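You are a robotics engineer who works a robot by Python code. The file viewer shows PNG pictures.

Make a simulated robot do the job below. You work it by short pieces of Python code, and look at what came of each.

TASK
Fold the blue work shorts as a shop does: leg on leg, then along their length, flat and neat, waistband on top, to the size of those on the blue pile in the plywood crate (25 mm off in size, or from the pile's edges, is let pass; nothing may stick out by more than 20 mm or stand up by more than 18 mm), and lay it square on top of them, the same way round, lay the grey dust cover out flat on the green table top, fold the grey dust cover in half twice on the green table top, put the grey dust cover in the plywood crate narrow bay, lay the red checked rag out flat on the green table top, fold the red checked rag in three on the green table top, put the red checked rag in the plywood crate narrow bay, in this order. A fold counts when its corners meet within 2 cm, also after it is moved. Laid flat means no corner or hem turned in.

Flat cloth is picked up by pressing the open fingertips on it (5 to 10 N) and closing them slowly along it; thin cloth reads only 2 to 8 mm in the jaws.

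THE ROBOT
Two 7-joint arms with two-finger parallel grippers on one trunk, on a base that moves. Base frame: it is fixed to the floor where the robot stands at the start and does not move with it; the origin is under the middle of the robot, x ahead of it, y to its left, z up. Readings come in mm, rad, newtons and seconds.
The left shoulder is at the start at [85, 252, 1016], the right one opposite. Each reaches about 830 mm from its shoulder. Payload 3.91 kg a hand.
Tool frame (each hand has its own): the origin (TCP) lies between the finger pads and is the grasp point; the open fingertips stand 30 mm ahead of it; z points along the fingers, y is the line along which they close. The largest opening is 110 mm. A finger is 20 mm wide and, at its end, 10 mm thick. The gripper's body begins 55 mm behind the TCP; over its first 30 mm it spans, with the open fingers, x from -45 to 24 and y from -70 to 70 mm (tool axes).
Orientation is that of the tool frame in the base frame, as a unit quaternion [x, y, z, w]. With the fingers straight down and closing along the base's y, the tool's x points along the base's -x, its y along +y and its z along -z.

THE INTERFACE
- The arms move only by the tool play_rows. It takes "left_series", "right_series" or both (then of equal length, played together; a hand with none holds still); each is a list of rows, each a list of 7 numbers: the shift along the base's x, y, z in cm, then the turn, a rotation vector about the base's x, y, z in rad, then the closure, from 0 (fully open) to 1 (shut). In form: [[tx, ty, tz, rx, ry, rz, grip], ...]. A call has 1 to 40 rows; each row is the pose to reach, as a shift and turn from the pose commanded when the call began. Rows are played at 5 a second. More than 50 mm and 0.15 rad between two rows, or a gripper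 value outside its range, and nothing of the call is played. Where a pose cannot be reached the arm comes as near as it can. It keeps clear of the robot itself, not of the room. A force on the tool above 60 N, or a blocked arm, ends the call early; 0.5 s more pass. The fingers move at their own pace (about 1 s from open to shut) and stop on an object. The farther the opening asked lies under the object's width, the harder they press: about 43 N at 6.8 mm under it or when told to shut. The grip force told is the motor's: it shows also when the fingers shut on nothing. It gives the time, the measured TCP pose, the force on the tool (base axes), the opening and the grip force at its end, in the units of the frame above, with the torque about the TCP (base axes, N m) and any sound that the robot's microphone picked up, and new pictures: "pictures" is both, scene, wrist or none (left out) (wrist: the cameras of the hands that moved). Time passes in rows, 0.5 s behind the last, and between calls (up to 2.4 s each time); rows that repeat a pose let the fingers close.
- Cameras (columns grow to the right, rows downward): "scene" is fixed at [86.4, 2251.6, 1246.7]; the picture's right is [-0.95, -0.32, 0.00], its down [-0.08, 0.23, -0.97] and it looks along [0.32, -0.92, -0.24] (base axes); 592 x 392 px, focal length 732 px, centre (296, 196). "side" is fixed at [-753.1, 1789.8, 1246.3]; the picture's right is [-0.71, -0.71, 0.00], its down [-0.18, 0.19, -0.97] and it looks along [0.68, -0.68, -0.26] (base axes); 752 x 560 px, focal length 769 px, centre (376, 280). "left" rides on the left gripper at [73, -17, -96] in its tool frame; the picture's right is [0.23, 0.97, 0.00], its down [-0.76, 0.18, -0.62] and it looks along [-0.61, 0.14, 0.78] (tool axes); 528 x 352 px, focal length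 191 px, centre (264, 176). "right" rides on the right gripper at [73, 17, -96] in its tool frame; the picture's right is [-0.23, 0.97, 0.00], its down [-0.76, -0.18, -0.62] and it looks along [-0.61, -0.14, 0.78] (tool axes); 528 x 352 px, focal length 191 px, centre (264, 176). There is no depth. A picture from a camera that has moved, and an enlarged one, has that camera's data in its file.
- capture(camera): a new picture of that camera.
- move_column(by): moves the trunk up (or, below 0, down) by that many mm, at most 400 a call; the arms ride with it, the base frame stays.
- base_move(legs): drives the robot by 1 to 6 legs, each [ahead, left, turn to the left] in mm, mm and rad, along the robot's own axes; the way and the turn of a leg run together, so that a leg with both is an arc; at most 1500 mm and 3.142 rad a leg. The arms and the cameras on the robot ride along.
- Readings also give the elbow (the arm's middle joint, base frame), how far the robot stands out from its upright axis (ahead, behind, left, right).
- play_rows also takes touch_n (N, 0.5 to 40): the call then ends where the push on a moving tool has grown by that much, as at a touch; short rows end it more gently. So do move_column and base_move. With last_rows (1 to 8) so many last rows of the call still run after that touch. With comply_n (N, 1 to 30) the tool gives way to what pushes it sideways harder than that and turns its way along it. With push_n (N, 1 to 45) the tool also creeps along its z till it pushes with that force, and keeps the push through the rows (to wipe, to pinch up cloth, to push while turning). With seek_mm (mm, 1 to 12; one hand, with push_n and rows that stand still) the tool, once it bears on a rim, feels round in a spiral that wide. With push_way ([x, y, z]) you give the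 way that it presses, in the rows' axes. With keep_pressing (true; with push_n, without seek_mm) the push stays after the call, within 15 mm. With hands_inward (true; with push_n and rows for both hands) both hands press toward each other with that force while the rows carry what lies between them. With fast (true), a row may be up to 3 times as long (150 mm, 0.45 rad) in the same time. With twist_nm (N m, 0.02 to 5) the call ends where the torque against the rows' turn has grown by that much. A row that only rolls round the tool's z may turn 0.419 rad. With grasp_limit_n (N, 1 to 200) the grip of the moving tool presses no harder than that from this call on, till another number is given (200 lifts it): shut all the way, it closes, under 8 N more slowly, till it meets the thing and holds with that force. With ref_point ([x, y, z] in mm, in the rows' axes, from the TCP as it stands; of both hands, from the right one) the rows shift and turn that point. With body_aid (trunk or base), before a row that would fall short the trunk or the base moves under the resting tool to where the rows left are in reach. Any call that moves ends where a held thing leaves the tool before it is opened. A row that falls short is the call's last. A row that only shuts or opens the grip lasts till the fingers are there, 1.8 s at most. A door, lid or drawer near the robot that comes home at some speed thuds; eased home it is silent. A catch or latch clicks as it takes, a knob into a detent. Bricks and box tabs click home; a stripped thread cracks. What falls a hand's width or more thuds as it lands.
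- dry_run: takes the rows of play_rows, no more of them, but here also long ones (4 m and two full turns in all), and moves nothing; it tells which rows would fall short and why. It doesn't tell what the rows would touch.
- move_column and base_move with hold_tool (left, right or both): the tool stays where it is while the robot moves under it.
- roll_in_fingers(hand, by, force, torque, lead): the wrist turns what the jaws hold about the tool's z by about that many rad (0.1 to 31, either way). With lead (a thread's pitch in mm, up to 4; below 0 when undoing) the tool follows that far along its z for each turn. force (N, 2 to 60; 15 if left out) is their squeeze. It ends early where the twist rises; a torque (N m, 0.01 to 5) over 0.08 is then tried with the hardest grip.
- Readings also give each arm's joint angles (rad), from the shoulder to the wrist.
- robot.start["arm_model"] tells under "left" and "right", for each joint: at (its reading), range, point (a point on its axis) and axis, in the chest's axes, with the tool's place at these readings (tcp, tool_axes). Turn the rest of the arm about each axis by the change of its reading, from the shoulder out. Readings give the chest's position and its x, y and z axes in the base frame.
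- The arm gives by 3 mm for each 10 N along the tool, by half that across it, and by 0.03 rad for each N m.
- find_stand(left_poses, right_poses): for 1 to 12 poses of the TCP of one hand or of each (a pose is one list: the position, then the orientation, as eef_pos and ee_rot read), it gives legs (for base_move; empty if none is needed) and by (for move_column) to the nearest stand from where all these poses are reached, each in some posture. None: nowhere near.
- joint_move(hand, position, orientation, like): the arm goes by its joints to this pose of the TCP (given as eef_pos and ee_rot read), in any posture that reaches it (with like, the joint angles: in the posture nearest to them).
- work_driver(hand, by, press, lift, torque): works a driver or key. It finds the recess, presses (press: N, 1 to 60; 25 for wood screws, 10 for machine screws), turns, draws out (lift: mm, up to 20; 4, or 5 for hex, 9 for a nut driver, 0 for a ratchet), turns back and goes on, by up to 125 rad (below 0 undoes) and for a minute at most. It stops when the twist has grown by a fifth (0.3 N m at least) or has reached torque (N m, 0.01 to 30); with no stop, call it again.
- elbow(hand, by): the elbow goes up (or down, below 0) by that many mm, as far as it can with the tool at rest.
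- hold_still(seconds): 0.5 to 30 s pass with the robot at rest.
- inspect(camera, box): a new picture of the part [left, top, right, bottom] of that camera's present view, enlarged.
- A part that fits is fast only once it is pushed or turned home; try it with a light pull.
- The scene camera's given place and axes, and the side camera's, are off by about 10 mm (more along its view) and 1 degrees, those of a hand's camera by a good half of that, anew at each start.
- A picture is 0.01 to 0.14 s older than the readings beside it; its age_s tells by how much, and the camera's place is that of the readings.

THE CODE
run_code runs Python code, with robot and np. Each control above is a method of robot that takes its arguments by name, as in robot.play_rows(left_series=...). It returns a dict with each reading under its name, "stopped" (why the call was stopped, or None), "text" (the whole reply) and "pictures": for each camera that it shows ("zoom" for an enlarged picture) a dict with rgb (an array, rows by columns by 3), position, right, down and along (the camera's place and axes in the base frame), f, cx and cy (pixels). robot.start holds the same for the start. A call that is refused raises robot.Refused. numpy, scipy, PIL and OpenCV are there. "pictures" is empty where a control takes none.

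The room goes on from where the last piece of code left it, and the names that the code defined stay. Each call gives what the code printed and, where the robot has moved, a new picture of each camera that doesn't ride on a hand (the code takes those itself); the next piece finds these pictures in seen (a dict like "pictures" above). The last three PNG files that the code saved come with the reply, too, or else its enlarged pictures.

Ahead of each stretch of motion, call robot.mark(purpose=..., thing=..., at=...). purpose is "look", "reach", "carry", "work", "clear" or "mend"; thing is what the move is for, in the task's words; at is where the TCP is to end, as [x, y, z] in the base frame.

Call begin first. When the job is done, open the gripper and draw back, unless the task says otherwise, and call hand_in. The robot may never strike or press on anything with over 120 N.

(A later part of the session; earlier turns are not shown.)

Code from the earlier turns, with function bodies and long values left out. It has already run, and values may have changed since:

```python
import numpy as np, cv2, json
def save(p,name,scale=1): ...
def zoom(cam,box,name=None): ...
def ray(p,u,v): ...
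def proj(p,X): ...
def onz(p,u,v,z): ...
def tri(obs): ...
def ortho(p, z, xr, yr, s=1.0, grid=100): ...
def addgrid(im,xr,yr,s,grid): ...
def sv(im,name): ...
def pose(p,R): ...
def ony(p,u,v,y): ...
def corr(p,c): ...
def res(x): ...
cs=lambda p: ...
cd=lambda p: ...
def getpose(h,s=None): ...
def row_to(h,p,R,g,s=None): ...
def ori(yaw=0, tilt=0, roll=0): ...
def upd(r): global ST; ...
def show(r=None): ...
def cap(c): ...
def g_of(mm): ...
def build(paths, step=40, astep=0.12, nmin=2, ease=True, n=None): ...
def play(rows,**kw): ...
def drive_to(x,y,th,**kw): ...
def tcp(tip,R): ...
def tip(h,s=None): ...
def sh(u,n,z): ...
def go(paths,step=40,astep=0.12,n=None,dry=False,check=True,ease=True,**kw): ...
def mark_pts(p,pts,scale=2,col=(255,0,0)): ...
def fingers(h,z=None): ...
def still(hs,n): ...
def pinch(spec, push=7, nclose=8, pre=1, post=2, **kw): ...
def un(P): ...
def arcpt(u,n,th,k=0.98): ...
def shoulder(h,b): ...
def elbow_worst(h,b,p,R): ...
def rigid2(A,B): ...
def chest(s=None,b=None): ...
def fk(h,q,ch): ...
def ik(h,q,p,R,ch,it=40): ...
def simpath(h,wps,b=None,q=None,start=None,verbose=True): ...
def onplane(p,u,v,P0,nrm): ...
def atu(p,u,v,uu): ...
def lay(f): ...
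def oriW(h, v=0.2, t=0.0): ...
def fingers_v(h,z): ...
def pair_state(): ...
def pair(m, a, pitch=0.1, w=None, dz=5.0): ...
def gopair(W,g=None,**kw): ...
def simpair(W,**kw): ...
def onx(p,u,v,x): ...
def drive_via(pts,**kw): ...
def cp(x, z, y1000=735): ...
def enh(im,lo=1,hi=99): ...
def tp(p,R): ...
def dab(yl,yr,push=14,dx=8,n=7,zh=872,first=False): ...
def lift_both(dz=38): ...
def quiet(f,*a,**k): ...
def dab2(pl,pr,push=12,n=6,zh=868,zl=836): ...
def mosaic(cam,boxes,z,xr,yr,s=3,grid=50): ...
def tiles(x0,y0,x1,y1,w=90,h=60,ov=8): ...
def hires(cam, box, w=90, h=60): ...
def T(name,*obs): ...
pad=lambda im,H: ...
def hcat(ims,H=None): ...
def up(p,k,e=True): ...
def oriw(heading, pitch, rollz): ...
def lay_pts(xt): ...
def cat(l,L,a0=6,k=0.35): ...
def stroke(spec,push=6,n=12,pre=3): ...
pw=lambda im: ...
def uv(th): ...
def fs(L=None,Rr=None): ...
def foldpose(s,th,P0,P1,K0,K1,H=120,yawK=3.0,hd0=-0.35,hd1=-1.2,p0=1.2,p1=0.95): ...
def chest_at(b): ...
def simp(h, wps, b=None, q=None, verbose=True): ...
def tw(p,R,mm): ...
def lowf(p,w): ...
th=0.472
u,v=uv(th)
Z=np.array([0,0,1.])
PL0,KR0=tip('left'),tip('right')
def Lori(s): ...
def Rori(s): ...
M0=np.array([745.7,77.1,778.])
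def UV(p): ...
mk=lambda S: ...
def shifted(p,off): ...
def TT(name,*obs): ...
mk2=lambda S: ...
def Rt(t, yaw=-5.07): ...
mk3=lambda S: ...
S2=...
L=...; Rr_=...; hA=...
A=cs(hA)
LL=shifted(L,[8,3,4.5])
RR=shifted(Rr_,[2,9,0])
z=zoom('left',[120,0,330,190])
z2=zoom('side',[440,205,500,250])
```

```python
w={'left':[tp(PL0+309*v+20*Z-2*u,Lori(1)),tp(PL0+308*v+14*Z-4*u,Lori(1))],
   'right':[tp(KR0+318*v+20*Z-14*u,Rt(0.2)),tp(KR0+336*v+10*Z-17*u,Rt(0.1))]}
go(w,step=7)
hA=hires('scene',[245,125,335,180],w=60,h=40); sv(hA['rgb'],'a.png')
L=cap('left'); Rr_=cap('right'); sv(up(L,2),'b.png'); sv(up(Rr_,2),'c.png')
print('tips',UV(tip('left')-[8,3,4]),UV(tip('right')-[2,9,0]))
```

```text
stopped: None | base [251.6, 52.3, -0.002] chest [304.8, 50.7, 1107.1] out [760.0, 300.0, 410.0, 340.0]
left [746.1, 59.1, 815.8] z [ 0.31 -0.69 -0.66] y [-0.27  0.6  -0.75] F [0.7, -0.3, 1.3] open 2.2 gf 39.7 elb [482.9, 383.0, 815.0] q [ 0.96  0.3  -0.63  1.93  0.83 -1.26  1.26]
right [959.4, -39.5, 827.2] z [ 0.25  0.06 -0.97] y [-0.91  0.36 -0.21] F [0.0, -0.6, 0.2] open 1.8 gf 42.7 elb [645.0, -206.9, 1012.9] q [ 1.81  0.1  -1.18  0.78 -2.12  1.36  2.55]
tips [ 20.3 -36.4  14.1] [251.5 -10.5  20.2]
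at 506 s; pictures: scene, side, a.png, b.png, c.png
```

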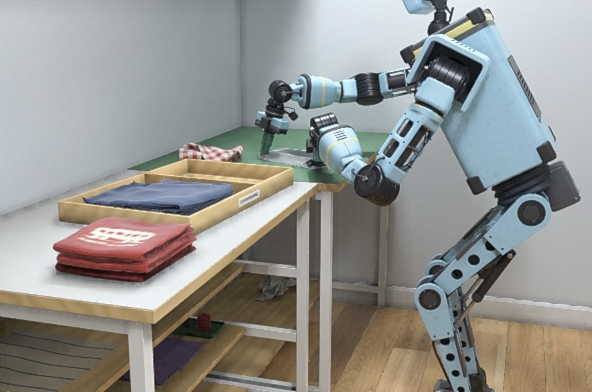

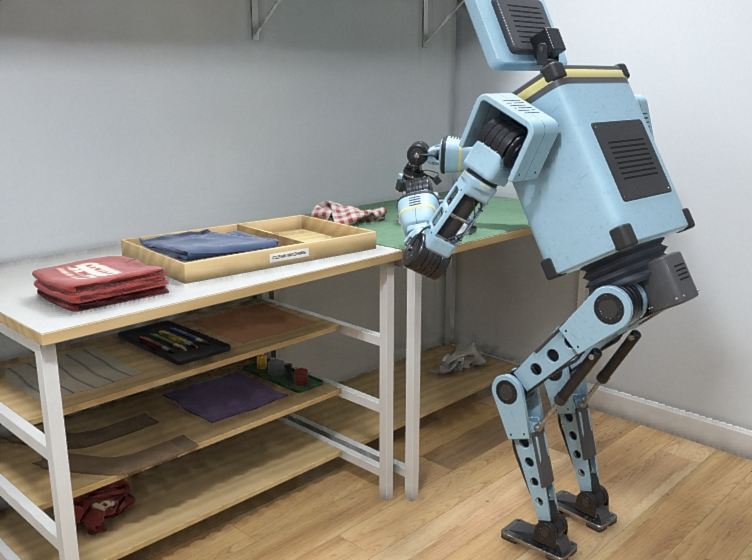

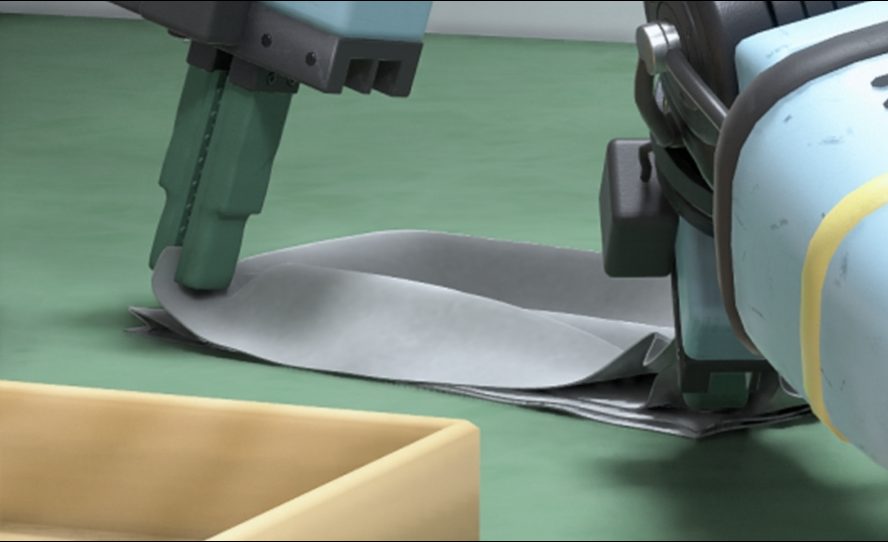

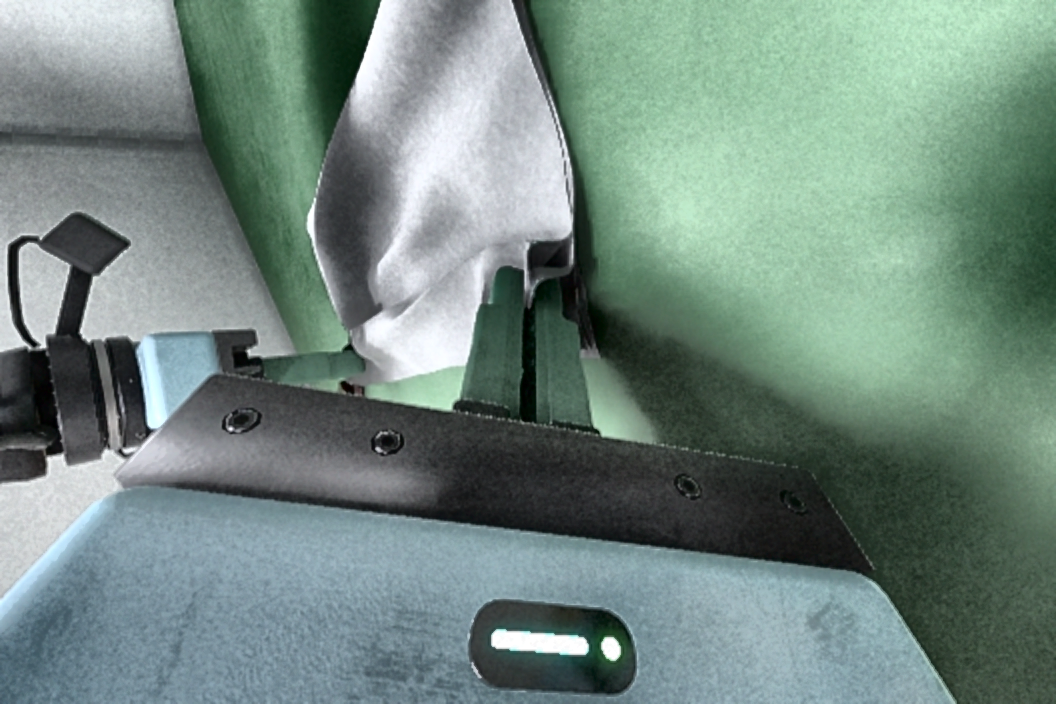

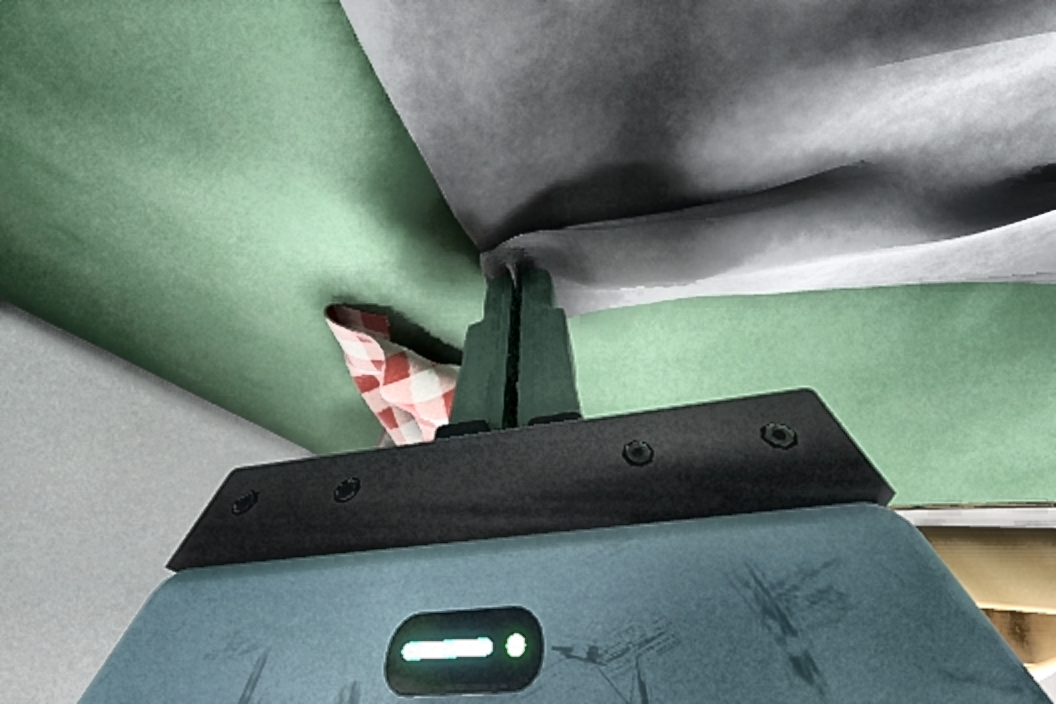

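```python
r0=tip('right'); Rr0=getpose('right')[1]
robot.mark(purpose='clear',thing='grey dust cover',at=[float(x) for x in r0+[-30,-70,150]])
rows=build({'right':[tw(r0+3*u-4*Z,Rr0,18)]},n=3); rows['right_series']+=[rows['right_series'][-1]]
play(rows)
go({'right':[tw(r0+8*u+12*Z,Rr0,20),tw(r0+6*u+45*Z,Rr0,20),tw(r0-5*u-70*v+120*Z,oriw(0.3,0.25,-4.2),20)]},step=22)
hA=hires('scene',[245,125,335,180],w=60,h=40); sv(hA['rgb'],'a.png')
L=cap('left'); Rr_=cap('right'); sv(up(L,2),'b.png'); sv(up(Rr_,2),'c.png')
```

```text
stopped: None | base [251.6, 52.4, -0.002] chest [304.9, 50.8, 1107.1] out [720.0, 300.0, 410.0, 420.0]
left [746.2, 59.1, 815.6] z [ 0.31 -0.69 -0.66] y [-0.27  0.6  -0.75] F [0.5, -0.3, 1.6] open 2.2 gf 40.1 elb [482.9, 383.0, 815.0] q [ 0.96  0.3  -0.64  1.93  0.83 -1.26  1.26]
right [923.3, -99.6, 947.4] z [ 0.23  0.07 -0.97] y [-0.85 -0.48 -0.23] F [-0.2, -0.1, -0.1] open 18.0 gf 0.1 elb [640.0, -295.2, 1062.0] q [ 1.95  0.36 -1.18  1.17 -1.93  1.6   1.79]
at 509 s; pictures: scene, side, a.png, b.png, c.png
```

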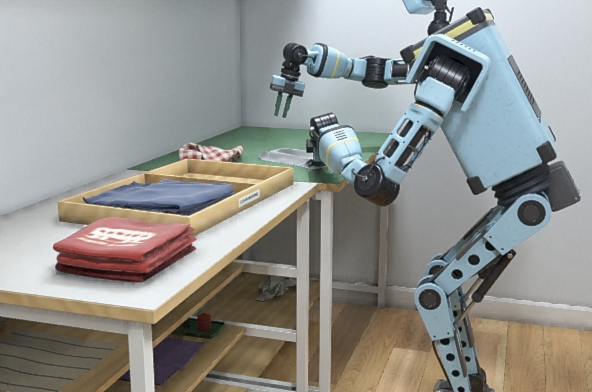

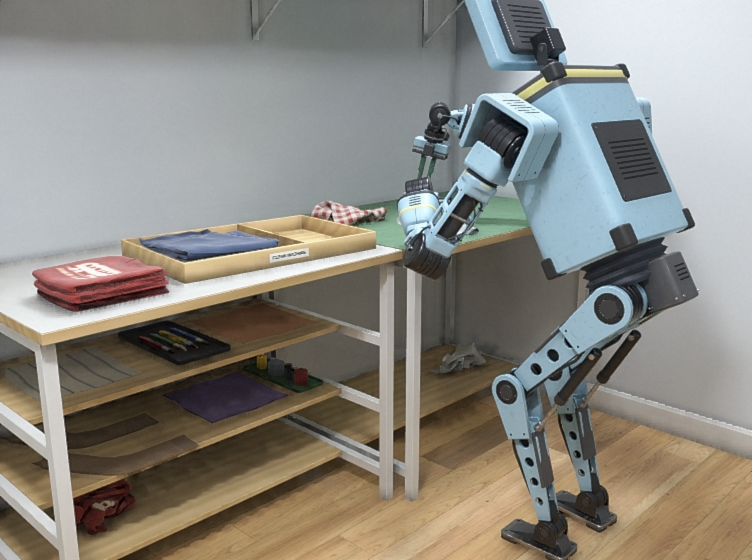

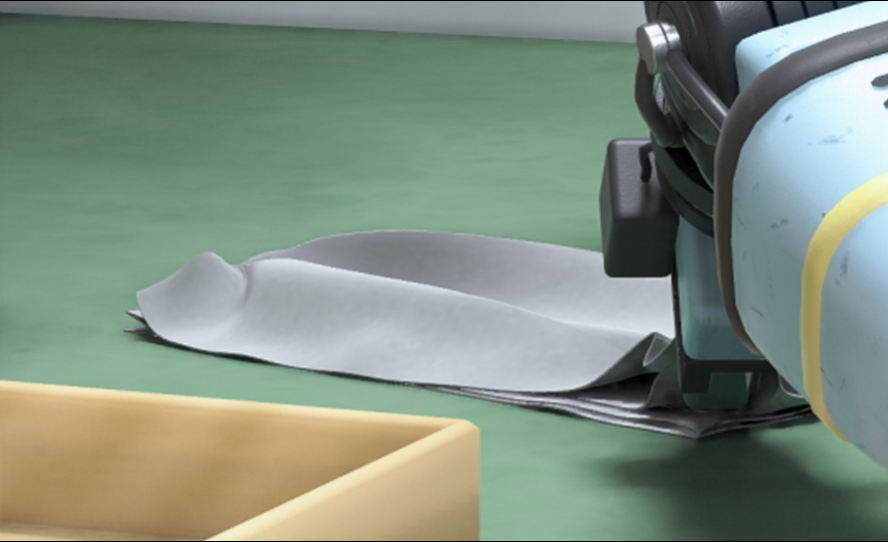

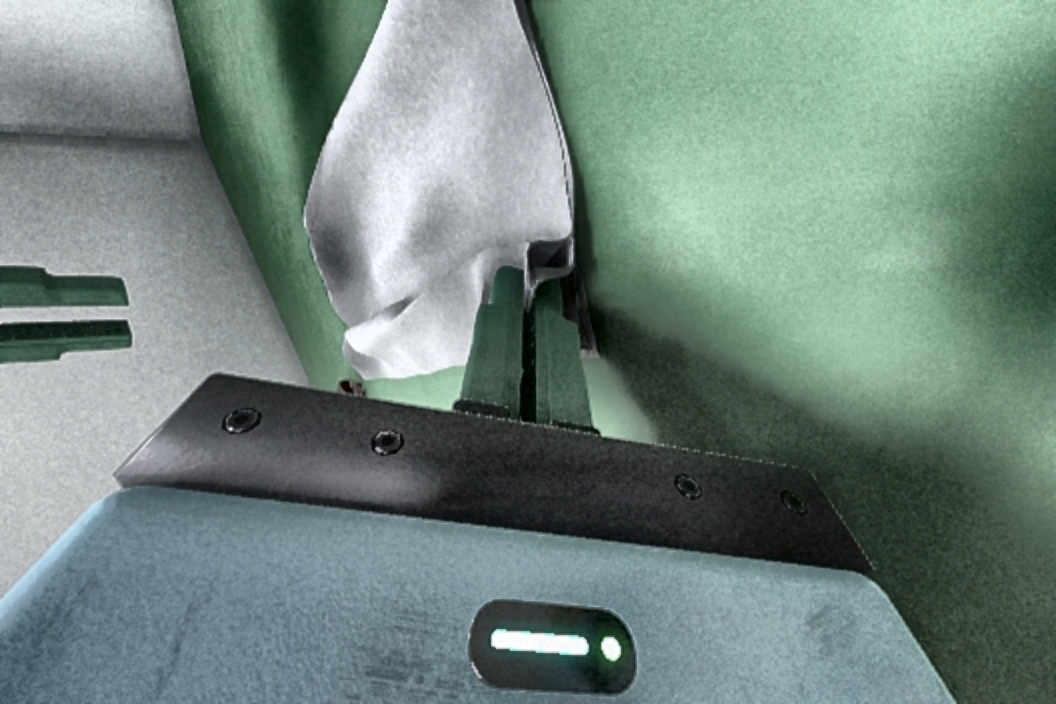

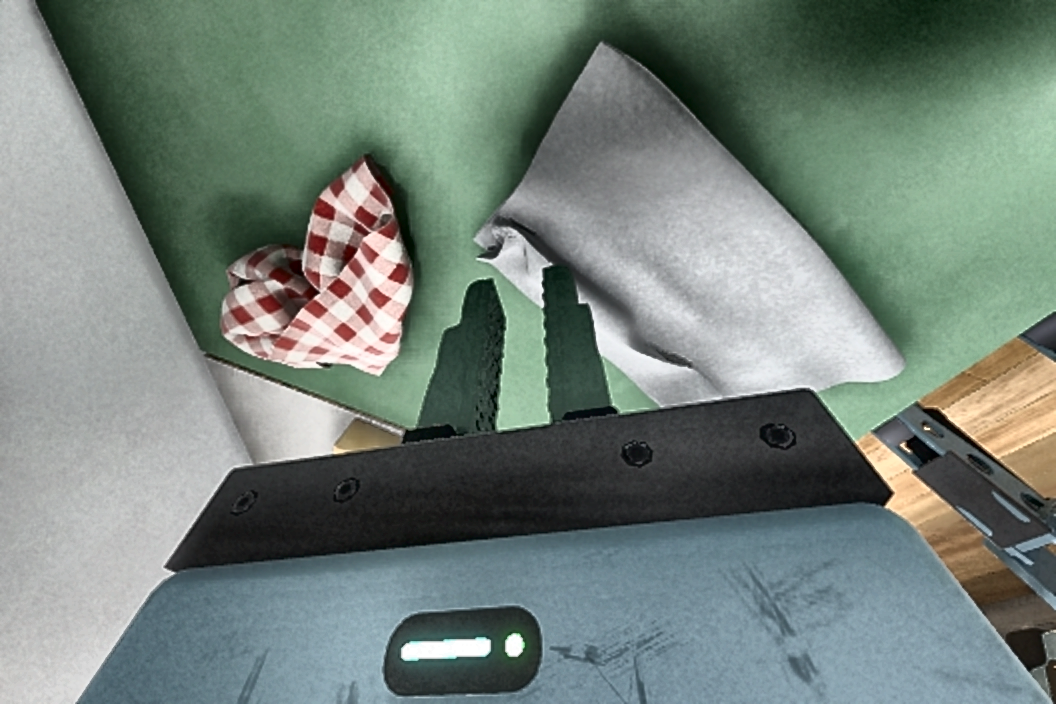

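```python
hR=hires('right',[220,10,470,215],w=130,h=87); RR=shifted(hR,[2,9,0])
def orthoUV(p,z,ur=(-60,340),vr=(-240,60),s=2.5,g=50):
    us=np.arange(ur[1],ur[0],-1/s); vs=np.arange(vr[1],vr[0],-1/s); U,V=np.meshgrid(us,vs,indexing='ij')
    Pw=M0+U[...,None]*u+V[...,None]*v; Pw[...,2]=z
    q=proj(p,Pw).astype(np.float32); im=np.ascontiguousarray(cv2.remap(enh(p['rgb']),q[...,0]-0.5,q[...,1]-0.5,cv2.INTER_CUBIC))
    for a in range(int(np.ceil(ur[0]/g)*g),ur[1],g):
        y=int((ur[1]-a)*s); cv2.line(im,(0,y),(im.shape[1],y),(255,255,0),1); cv2.putText(im,str(a),(2,y-2),0,0.45,(255,0,255),1)
    for a in range(int(np.ceil(vr[0]/g)*g),vr[1],g):
        x=int((vr[1]-a)*s); cv2.line(im,(x,0),(x,im.shape[0]),(255,255,0),1); cv2.putText(im,str(a),(x+2,12),0,0.45,(255,0,255),1)
    return im
sv(orthoUV(RR,790),'a.png')
z=zoom('right',[225,90,315,150]); sv(up(z,2),'b.png')
```

```text
at 509 s; pictures: a.png, b.png
```

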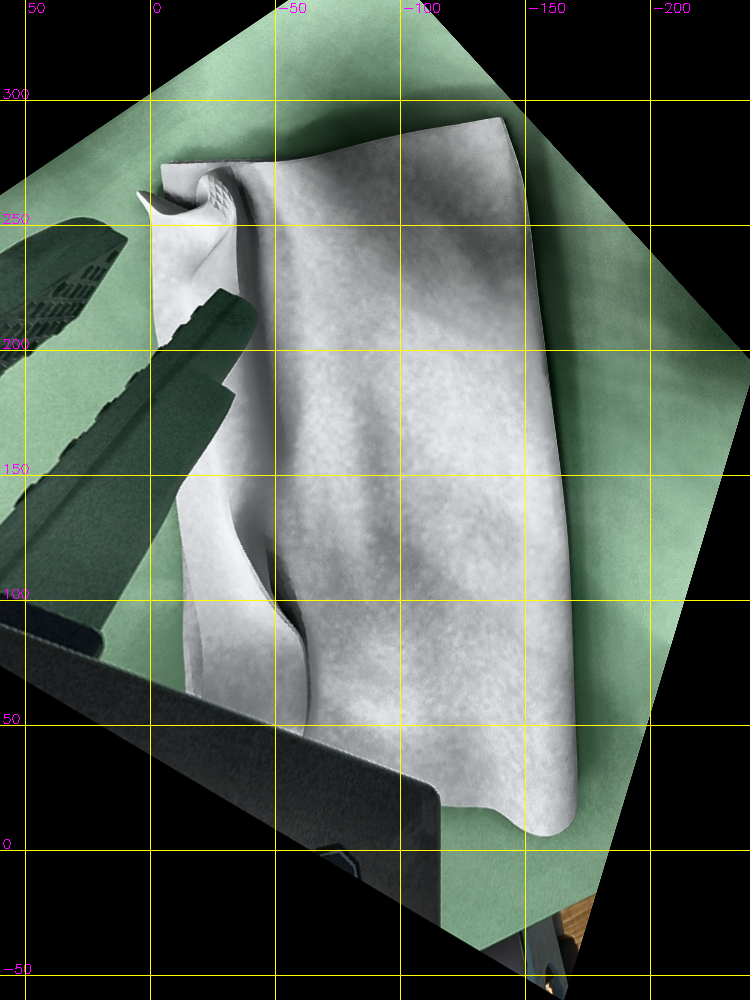

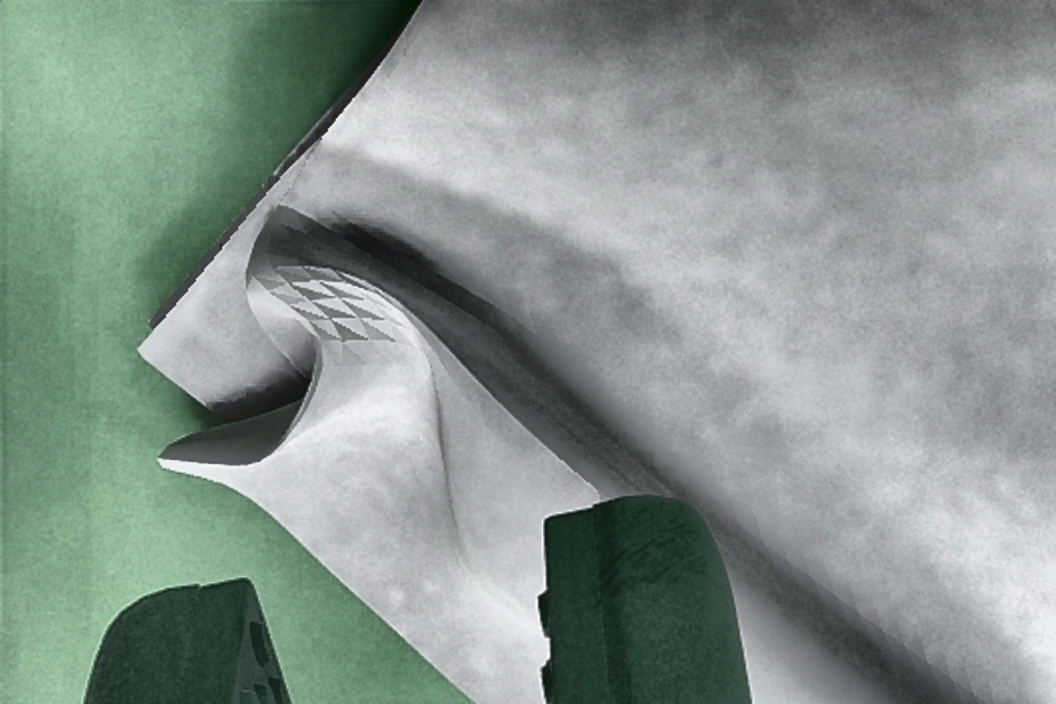

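```python
OR=np.array([2,9,0.]); OL=np.array([8,3,4.])
def W(a,b,z,off=0): return M0+a*u+b*v+z*Z+off
RV=ori(-th-np.pi)
robot.mark(purpose='mend',thing='grey dust cover',at=[float(x) for x in W(42,-160,38,OR)])
l0=tip('left'); Rl=getpose('left')[1]
wr=[tp(W(130,-115,85,OR),oriw(0,0.08,-3.8)),tp(W(50,-110,45,OR),RV),tp(W(42,-108,14,OR),RV)]
simp('right',[(W(130,-115,85,OR),oriw(0,0.08,-3.8)),(W(42,-108,14,OR),RV)])
go({'right':wr,'left':[tp(l0,Rl),tp(l0-0.5*Z,Rl),tp(l0-1.2*Z,Rl)]},step=25)
stroke({'right':-40*v},push=4.5,n=12,pre=4)
print('tips',UV(tip('left')-OL),UV(tip('right')-OR))
L=cap('left'); Rr_=cap('right'); sv(up(L,2),'b.png'); sv(up(Rr_,2),'c.png')
hB=hires('side',[400,195,510,250],w=70,h=52); sv(hB['rgb'],'a.png')
```

```text
right q [ 1.71  0.43 -1.35  1.75 -1.9   1.69  1.74] margin 0.28 j6 err 0 elbow [ 616. -313.  986.] min y -327 z 986
stopped: None | base [251.6, 52.4, -0.002] chest [304.8, 50.7, 1107.1] out [570.0, 300.0, 410.0, 430.0]
left [746.0, 58.9, 815.6] z [ 0.31 -0.69 -0.66] y [-0.27  0.6  -0.75] F [0.8, -0.1, 1.5] open 2.2 gf 40.4 elb [482.9, 383.0, 815.0] q [ 0.96  0.3  -0.64  1.93  0.83 -1.26  1.26]
right [735.5, -29.2, 821.6] z [ 0.01  0.   -1.  ] y [-0.45 -0.89 -0.01] F [-0.1, -0.1, 0.3] open 0.0 gf 32.9 elb [615.1, -313.1, 984.2] q [ 1.7   0.43 -1.34  1.76 -1.91  1.69  1.74]
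stopped: None | base [251.6, 52.4, -0.0] chest [304.7, 51.1, 1107.1] out [550.0, 300.0, 410.0, 470.0]
left [745.9, 58.5, 815.3] z [ 0.3  -0.69 -0.66] y [-0.27  0.6  -0.76] F [0.0, -1.2, 1.6] open 2.2 gf 40.3 elb [482.9, 383.0, 815.0] q [ 0.96  0.3  -0.64  1.93  0.83 -1.26  1.25]
right [719.0, -63.1, 811.8] z [ 0.01  0.01 -1.  ] y [-0.45 -0.89 -0.01] F [2.4, 4.2, 5.2] open 0.0 gf 32.9 elb [597.0, -348.8, 979.2] q [ 1.67  0.54 -1.34  1.87 -1.92  1.67  1.73]
tips [ 20.4 -37.1  13.6] [  42.4 -145.6    3.8]
at 516 s; pictures: scene, side, b.png, c.png, a.png
```

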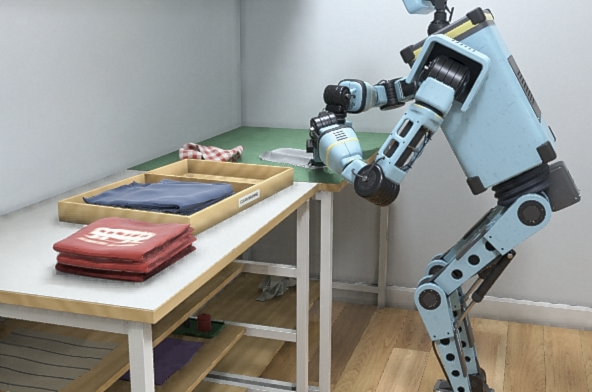

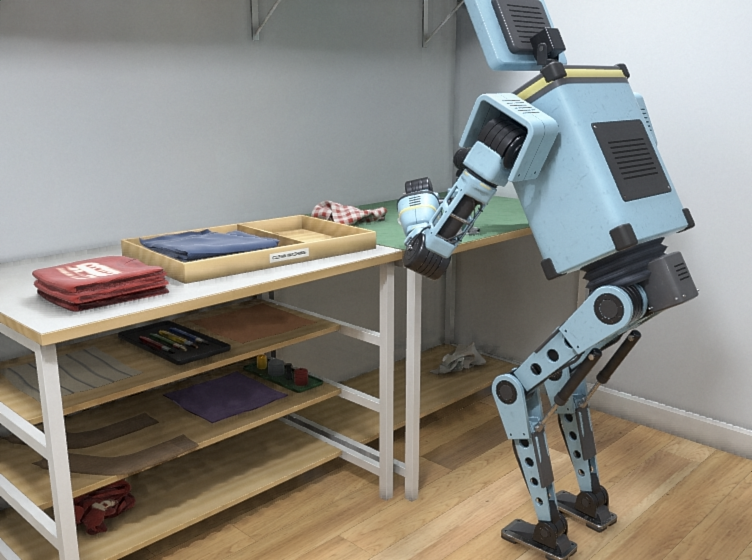

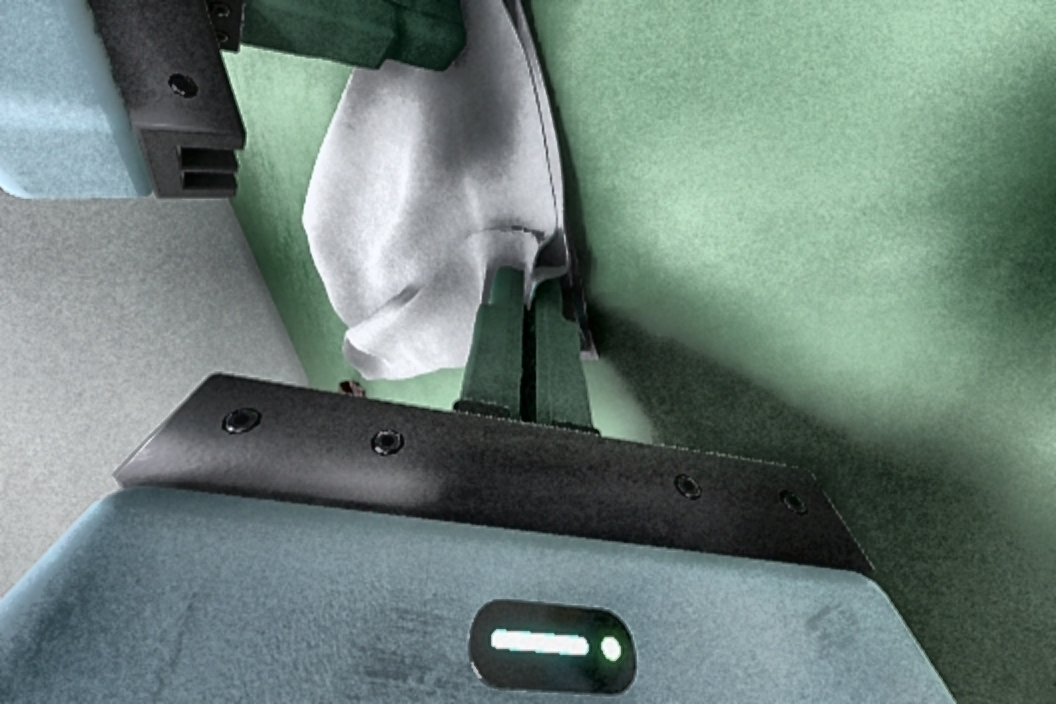

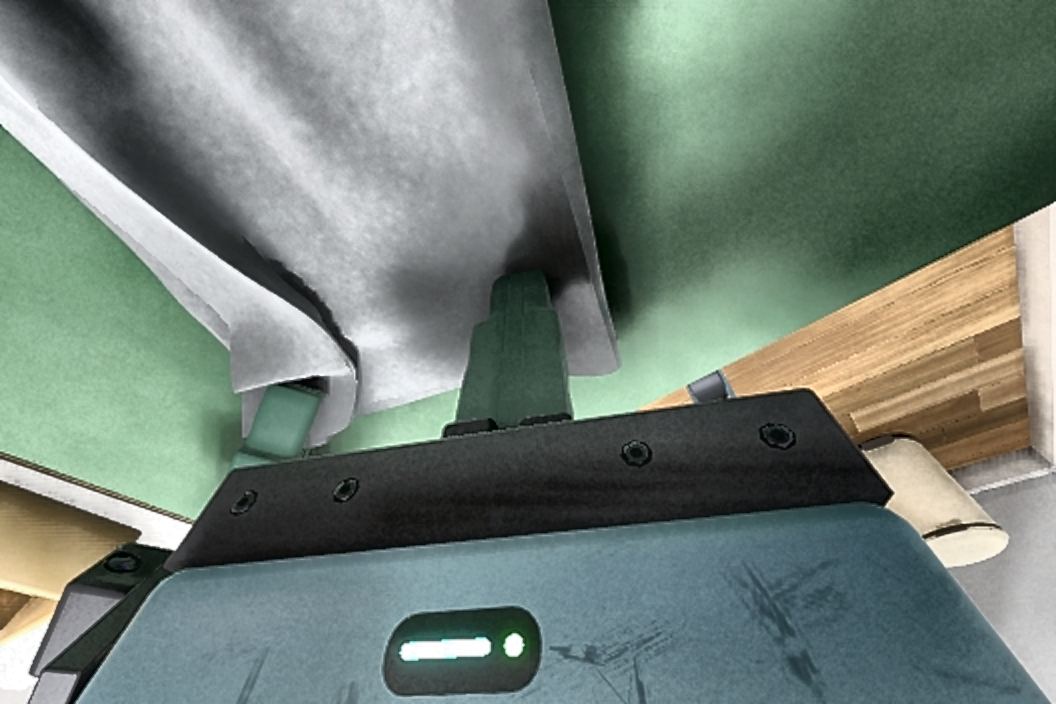

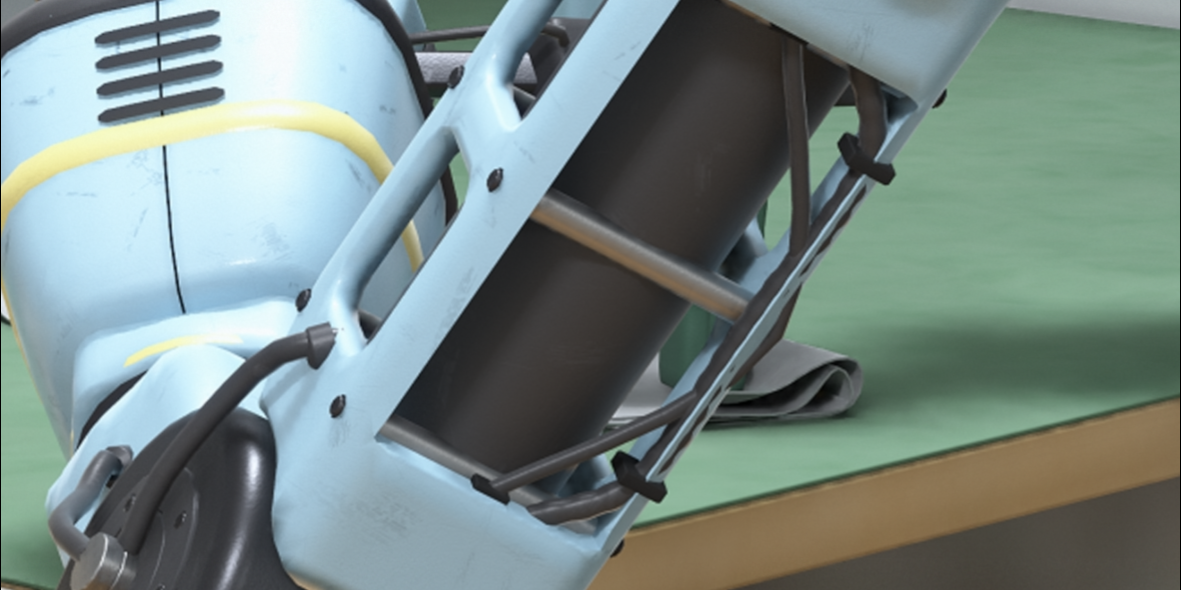

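```python
RLf=oriw(-0.8,0.88,0.77)
l0=tip('left')
rows=build({'left':[tp(l0+6*Z+4*v,oriw(-1.05,0.86,0.52)),tp(l0+8*Z+20*v+2*u,oriw(-0.88,0.88,0.69)),tp(l0+6*Z+45*v+2*u,RLf)]},step=5,astep=0.05)
print(robot.dry_run(**rows)['text'])
play(rows,touch_n=2.5); show()
print('tips',UV(tip('left')-OL),UV(tip('right')-OR))
L=cap('left'); Rr_=cap('right'); sv(up(L,2),'b.png'); sv(up(Rr_,2),'c.png')
hA=hires('scene',[245,125,335,180],w=60,h=40); sv(hA['rgb'],'a.png')
```

```text
every row is in reach
stopped: stopped in row 8 (left hand): the force on the tool changed by as much as was asked; the commanded pose now lies on the row's line, as far along as the tool got | base [251.6, 52.4, -0.002] chest [304.9, 50.8, 1107.0] out [550.0, 300.0, 400.0, 470.0]
left [750.9, 72.2, 821.7] z [ 0.49 -0.59 -0.64] y [-0.41  0.49 -0.77] F [-0.1, 0.4, -0.9] open 2.2 gf 40.0 elb [460.0, 374.1, 800.9] q [ 0.88  0.27 -0.61  2.04  0.55 -1.26  1.52]
right [718.5, -63.6, 812.5] z [ 0.01  0.01 -1.  ] y [-0.45 -0.89 -0.01] F [0.8, 0.5, 1.3] open 0.0 gf 33.0 elb [597.0, -348.8, 979.2] q [ 1.67  0.54 -1.34  1.87 -1.92  1.67  1.74]
tips [ 22.3 -17.5  20.5] [  42.2 -146.3    4.5]
at 518 s; pictures: scene, side, b.png, c.png, a.png
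```

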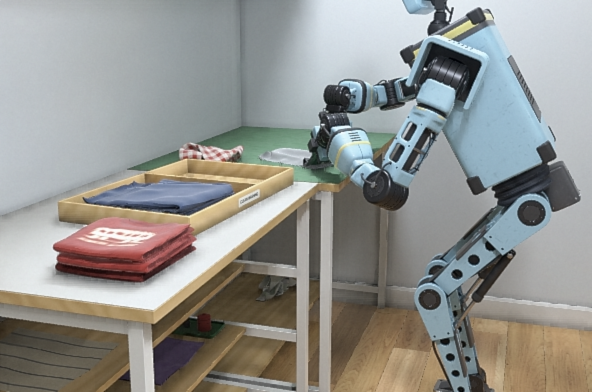

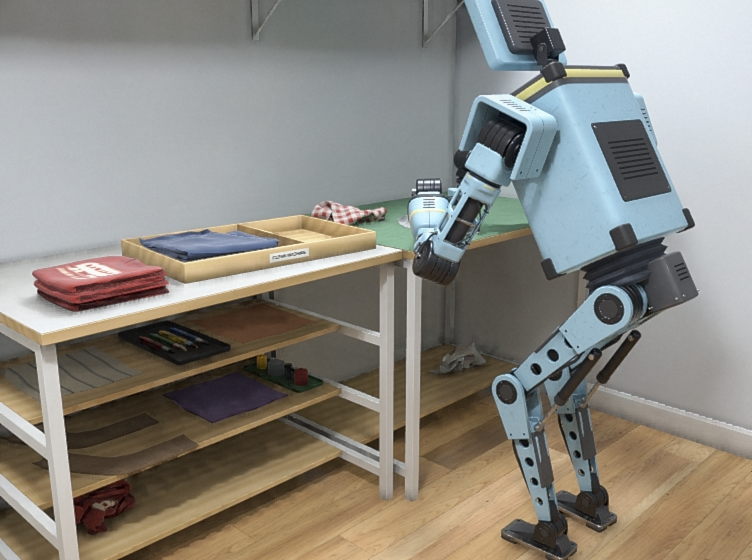

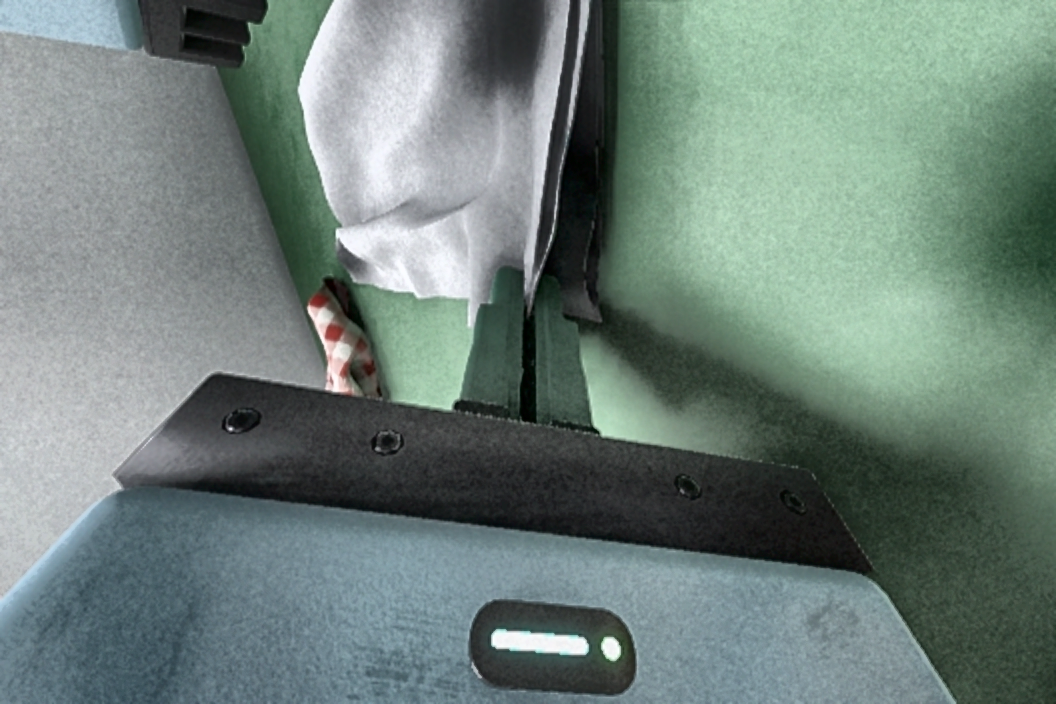

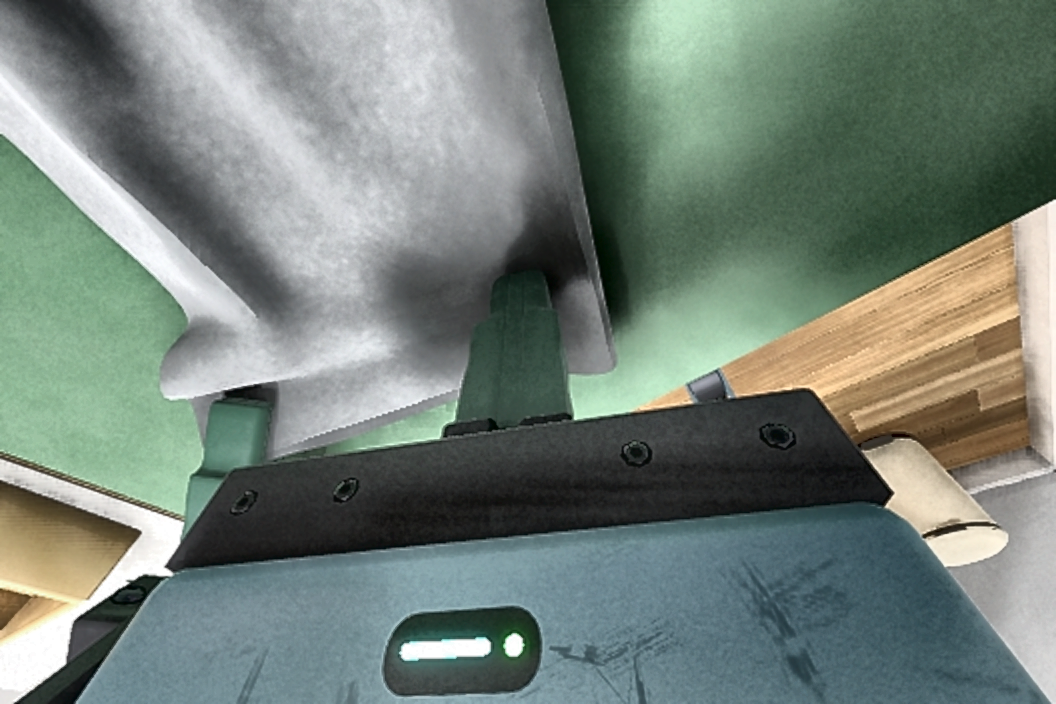

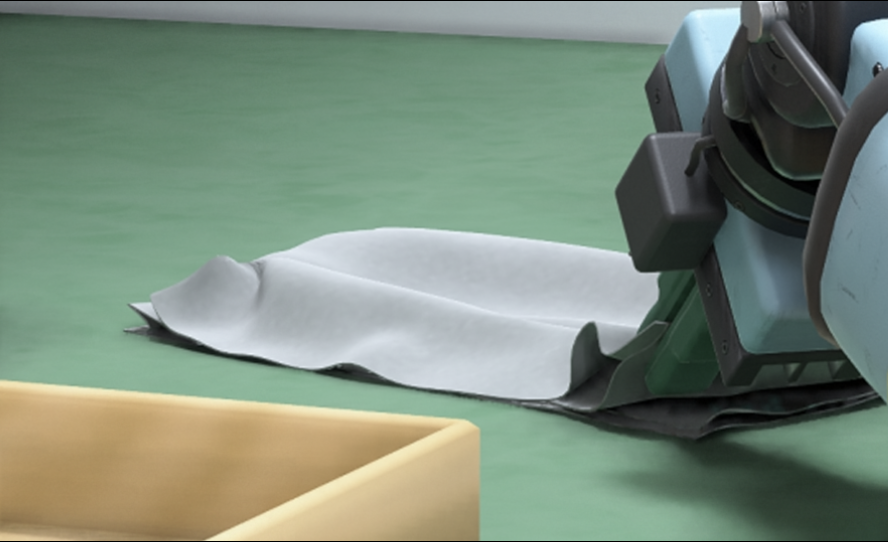

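```python
l0=tip('left'); r0=tip('right'); Rr0=getpose('right')[1]
go({'left':[tp(l0+3*v,RLf),tp(l0+14*v-2*Z,RLf)],'right':[tp(r0-1.2*Z,Rr0),tp(r0-1.2*Z,Rr0)]},n=7)
print('tips',UV(tip('left')-OL),UV(tip('right')-OR))
L=cap('left'); Rr_=cap('right'); sv(up(L,2),'b.png'); sv(up(Rr_,2),'c.png')
hA=hires('scene',[245,125,335,180],w=60,h=40); sv(hA['rgb'],'a.png')
```

```text
stopped: None | base [251.6, 52.3, -0.002] chest [304.8, 50.7, 1107.0] out [550.0, 300.0, 390.0, 470.0]
left [754.9, 82.6, 819.6] z [ 0.54 -0.55 -0.64] y [-0.44  0.46 -0.77] F [-1.6, -2.6, -1.3] open 2.2 gf 40.0 elb [452.1, 372.1, 796.0] q [ 0.85  0.26 -0.59  2.06  0.48 -1.26  1.57]
right [719.3, -63.5, 811.4] z [ 0.01  0.01 -1.  ] y [-0.45 -0.89 -0.01] F [1.2, 1.9, 2.7] open 0.0 gf 32.7 elb [597.0, -348.8, 979.2] q [ 1.67  0.54 -1.34  1.87 -1.92  1.66  1.73]
tips [21.8 -4.6 18.5] [  42.9 -145.8    3.4]
at 520 s; pictures: scene, side, b.png, c.png, a.png
```

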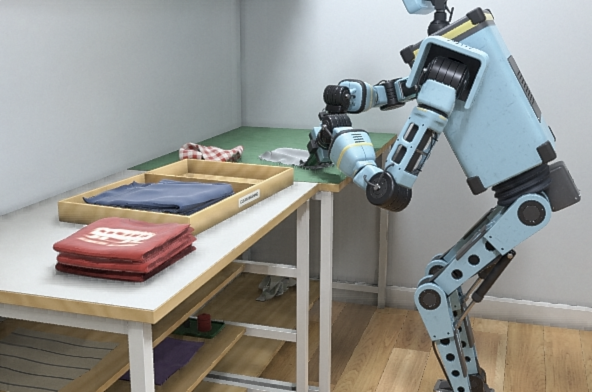

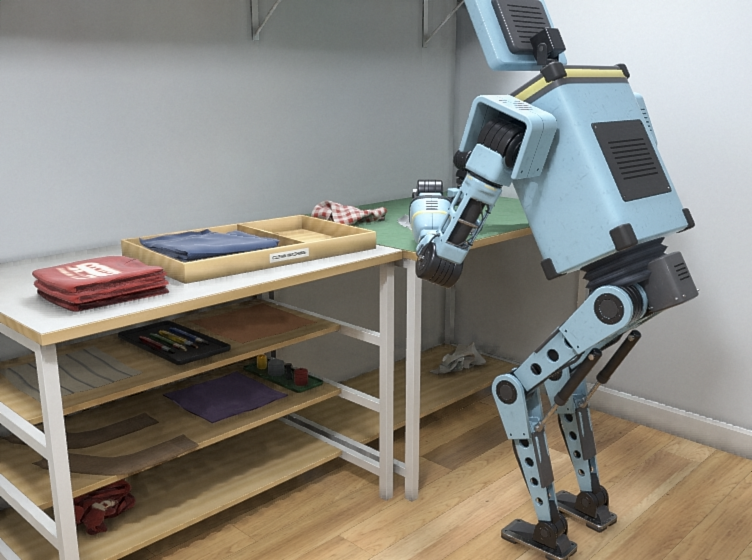

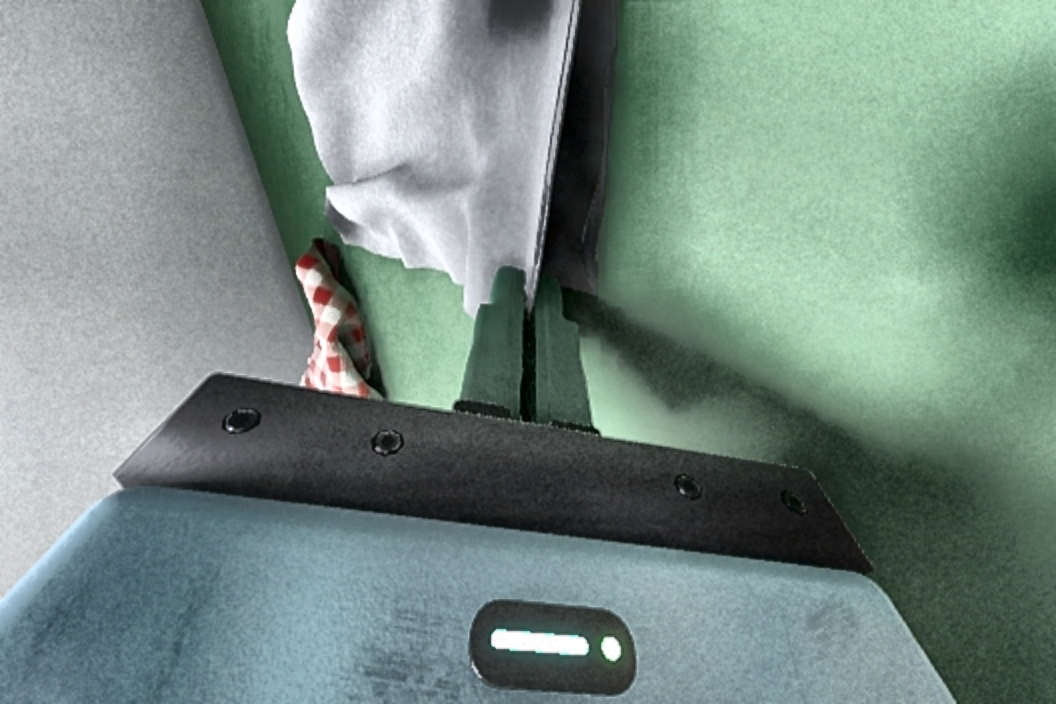

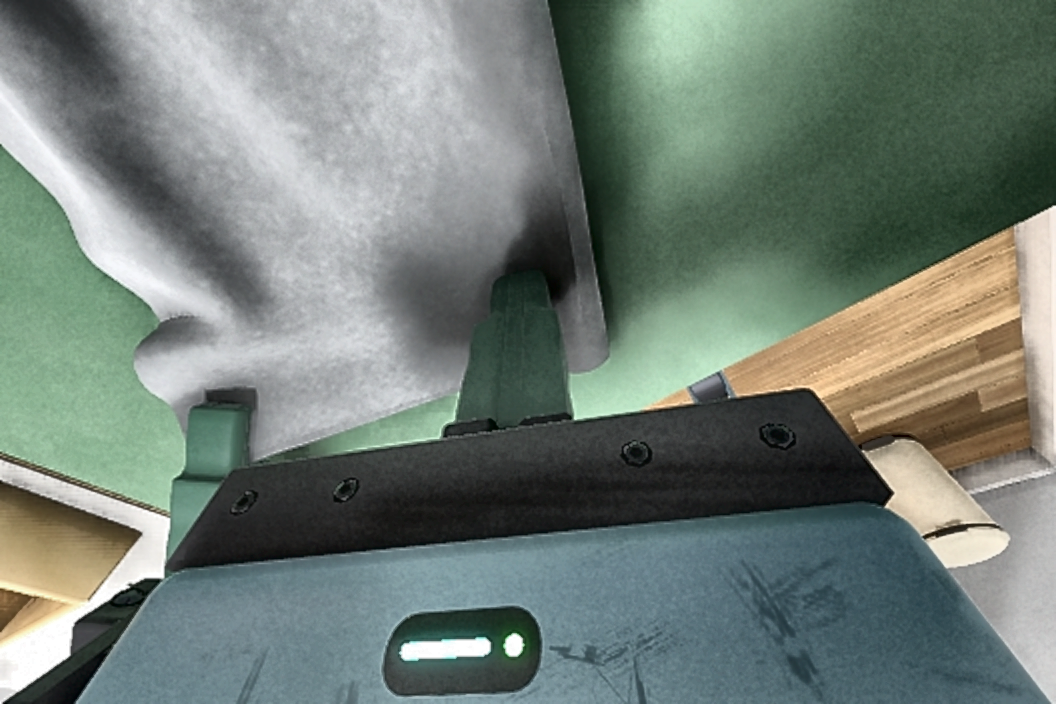

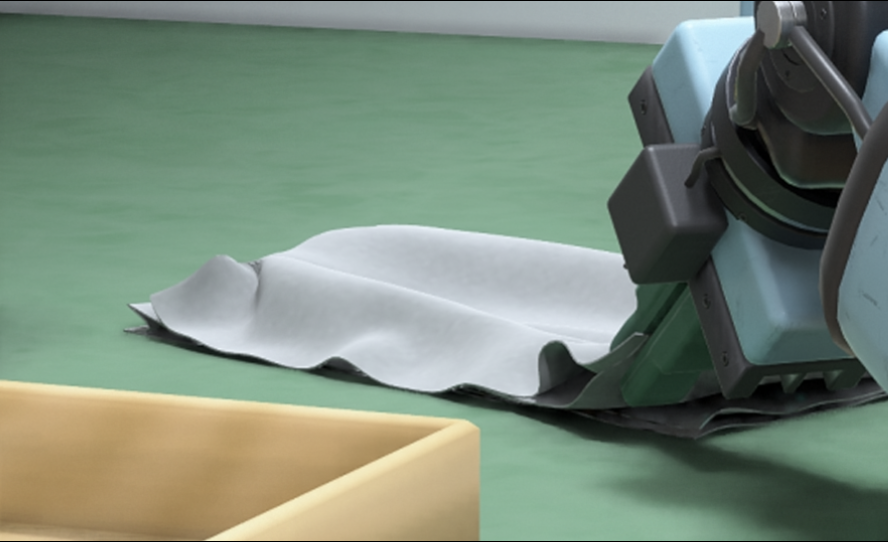

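```python
go({'left':[tp(W(22,-8,18,OL),RLf),tp(W(22,-10,17,OL),RLf),tp(W(22,-10,17,OL),RLf)],'right':[tp(W(43,-145,18,OR),RV),tp(W(65,-100,38,OR),RV),tp(W(80,-58,32,OR),RV)]},step=20)
drive_to(300,40,0.25,hold_tool='both')
path=[(78,-50,12),(90,-40,8.5),(140,-30,8.5),(200,-22,8.5)]
simp('right',[(W(*p,OR),RV) for p in path+[(262,-12,8),(275,25,6)]])
go({'right':[tp(W(*p,OR),RV) for p in path]},step=7)
print('tips',UV(tip('left')-OL),UV(tip('right')-OR))
Rr_=cap('right'); L=cap('left'); sv(up(L,2),'b.png'); sv(up(Rr_,2),'c.png')
hA=hires('scene',[245,125,335,180],w=60,h=40); sv(hA['rgb'],'a.png')
```

```text
stopped: None | base [251.6, 52.4, -0.002] chest [305.0, 50.8, 1107.0] out [630.0, 300.0, 390.0, 390.0]
left [754.0, 78.9, 818.0] z [ 0.54 -0.55 -0.64] y [-0.45  0.46 -0.77] F [-0.1, 0.6, -1.0] open 2.2 gf 40.8 elb [451.0, 368.9, 795.1] q [ 0.85  0.25 -0.6   2.05  0.46 -1.26  1.57]
right [792.6, -2.6, 839.4] z [-0. -0. -1.] y [-0.46 -0.89  0.  ] F [0.0, -0.3, 0.1] open 0.0 gf 33.8 elb [634.9, -266.0, 1002.0] q [ 1.78  0.28 -1.32  1.47 -1.89  1.7   1.6 ]
stopped: None | base [296.0, 38.4, 0.254] chest [352.1, 52.4, 1106.7] out [540.0, 300.0, 340.0, 510.0]
left [754.0, 80.0, 818.0] z [ 0.55 -0.54 -0.64] y [-0.45  0.46 -0.77] F [-0.2, 0.7, -1.1] open 2.2 gf 40.2 elb [436.8, 352.9, 794.1] q [ 0.89  0.12 -0.79  2.    0.46 -1.27  1.5 ]
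right [792.9, -0.5, 839.2] z [-0. -0. -1.] y [-0.45 -0.89  0.  ] F [0.2, -0.2, 0.2] open 0.0 gf 33.2 elb [728.0, -298.9, 990.2] q [ 1.67  0.66 -1.25  1.94 -1.86  1.73  1.92]
  right q [ 1.82  0.37 -1.26  0.89 -1.9   1.56  1.2 ] margin 0.31 j6 err 0 elbow [ 756. -200. 1017.] min y -294 z 981
stopped: None | base [296.0, 38.4, 0.254] chest [352.2, 52.4, 1106.7] out [650.0, 300.0, 340.0, 490.0]
left [754.1, 80.1, 818.1] z [ 0.55 -0.54 -0.64] y [-0.45  0.46 -0.77] F [0.1, 0.6, -1.1] open 2.2 gf 40.3 elb [436.8, 352.9, 794.1] q [ 0.89  0.12 -0.79  2.    0.46 -1.27  1.5 ]
right [915.7, -24.5, 817.1] z [-0. -0. -1.] y [-0.46 -0.89  0.  ] F [-0.1, -0.2, 0.2] open 0.0 gf 32.8 elb [739.1, -276.1, 997.0] q [ 1.71  0.59 -1.24  1.45 -1.89  1.64  1.52]
tips [22.3 -6.9 17. ] [199.8 -22.3   9.1]
at 530 s; pictures: scene, side, b.png, c.png, a.png
```

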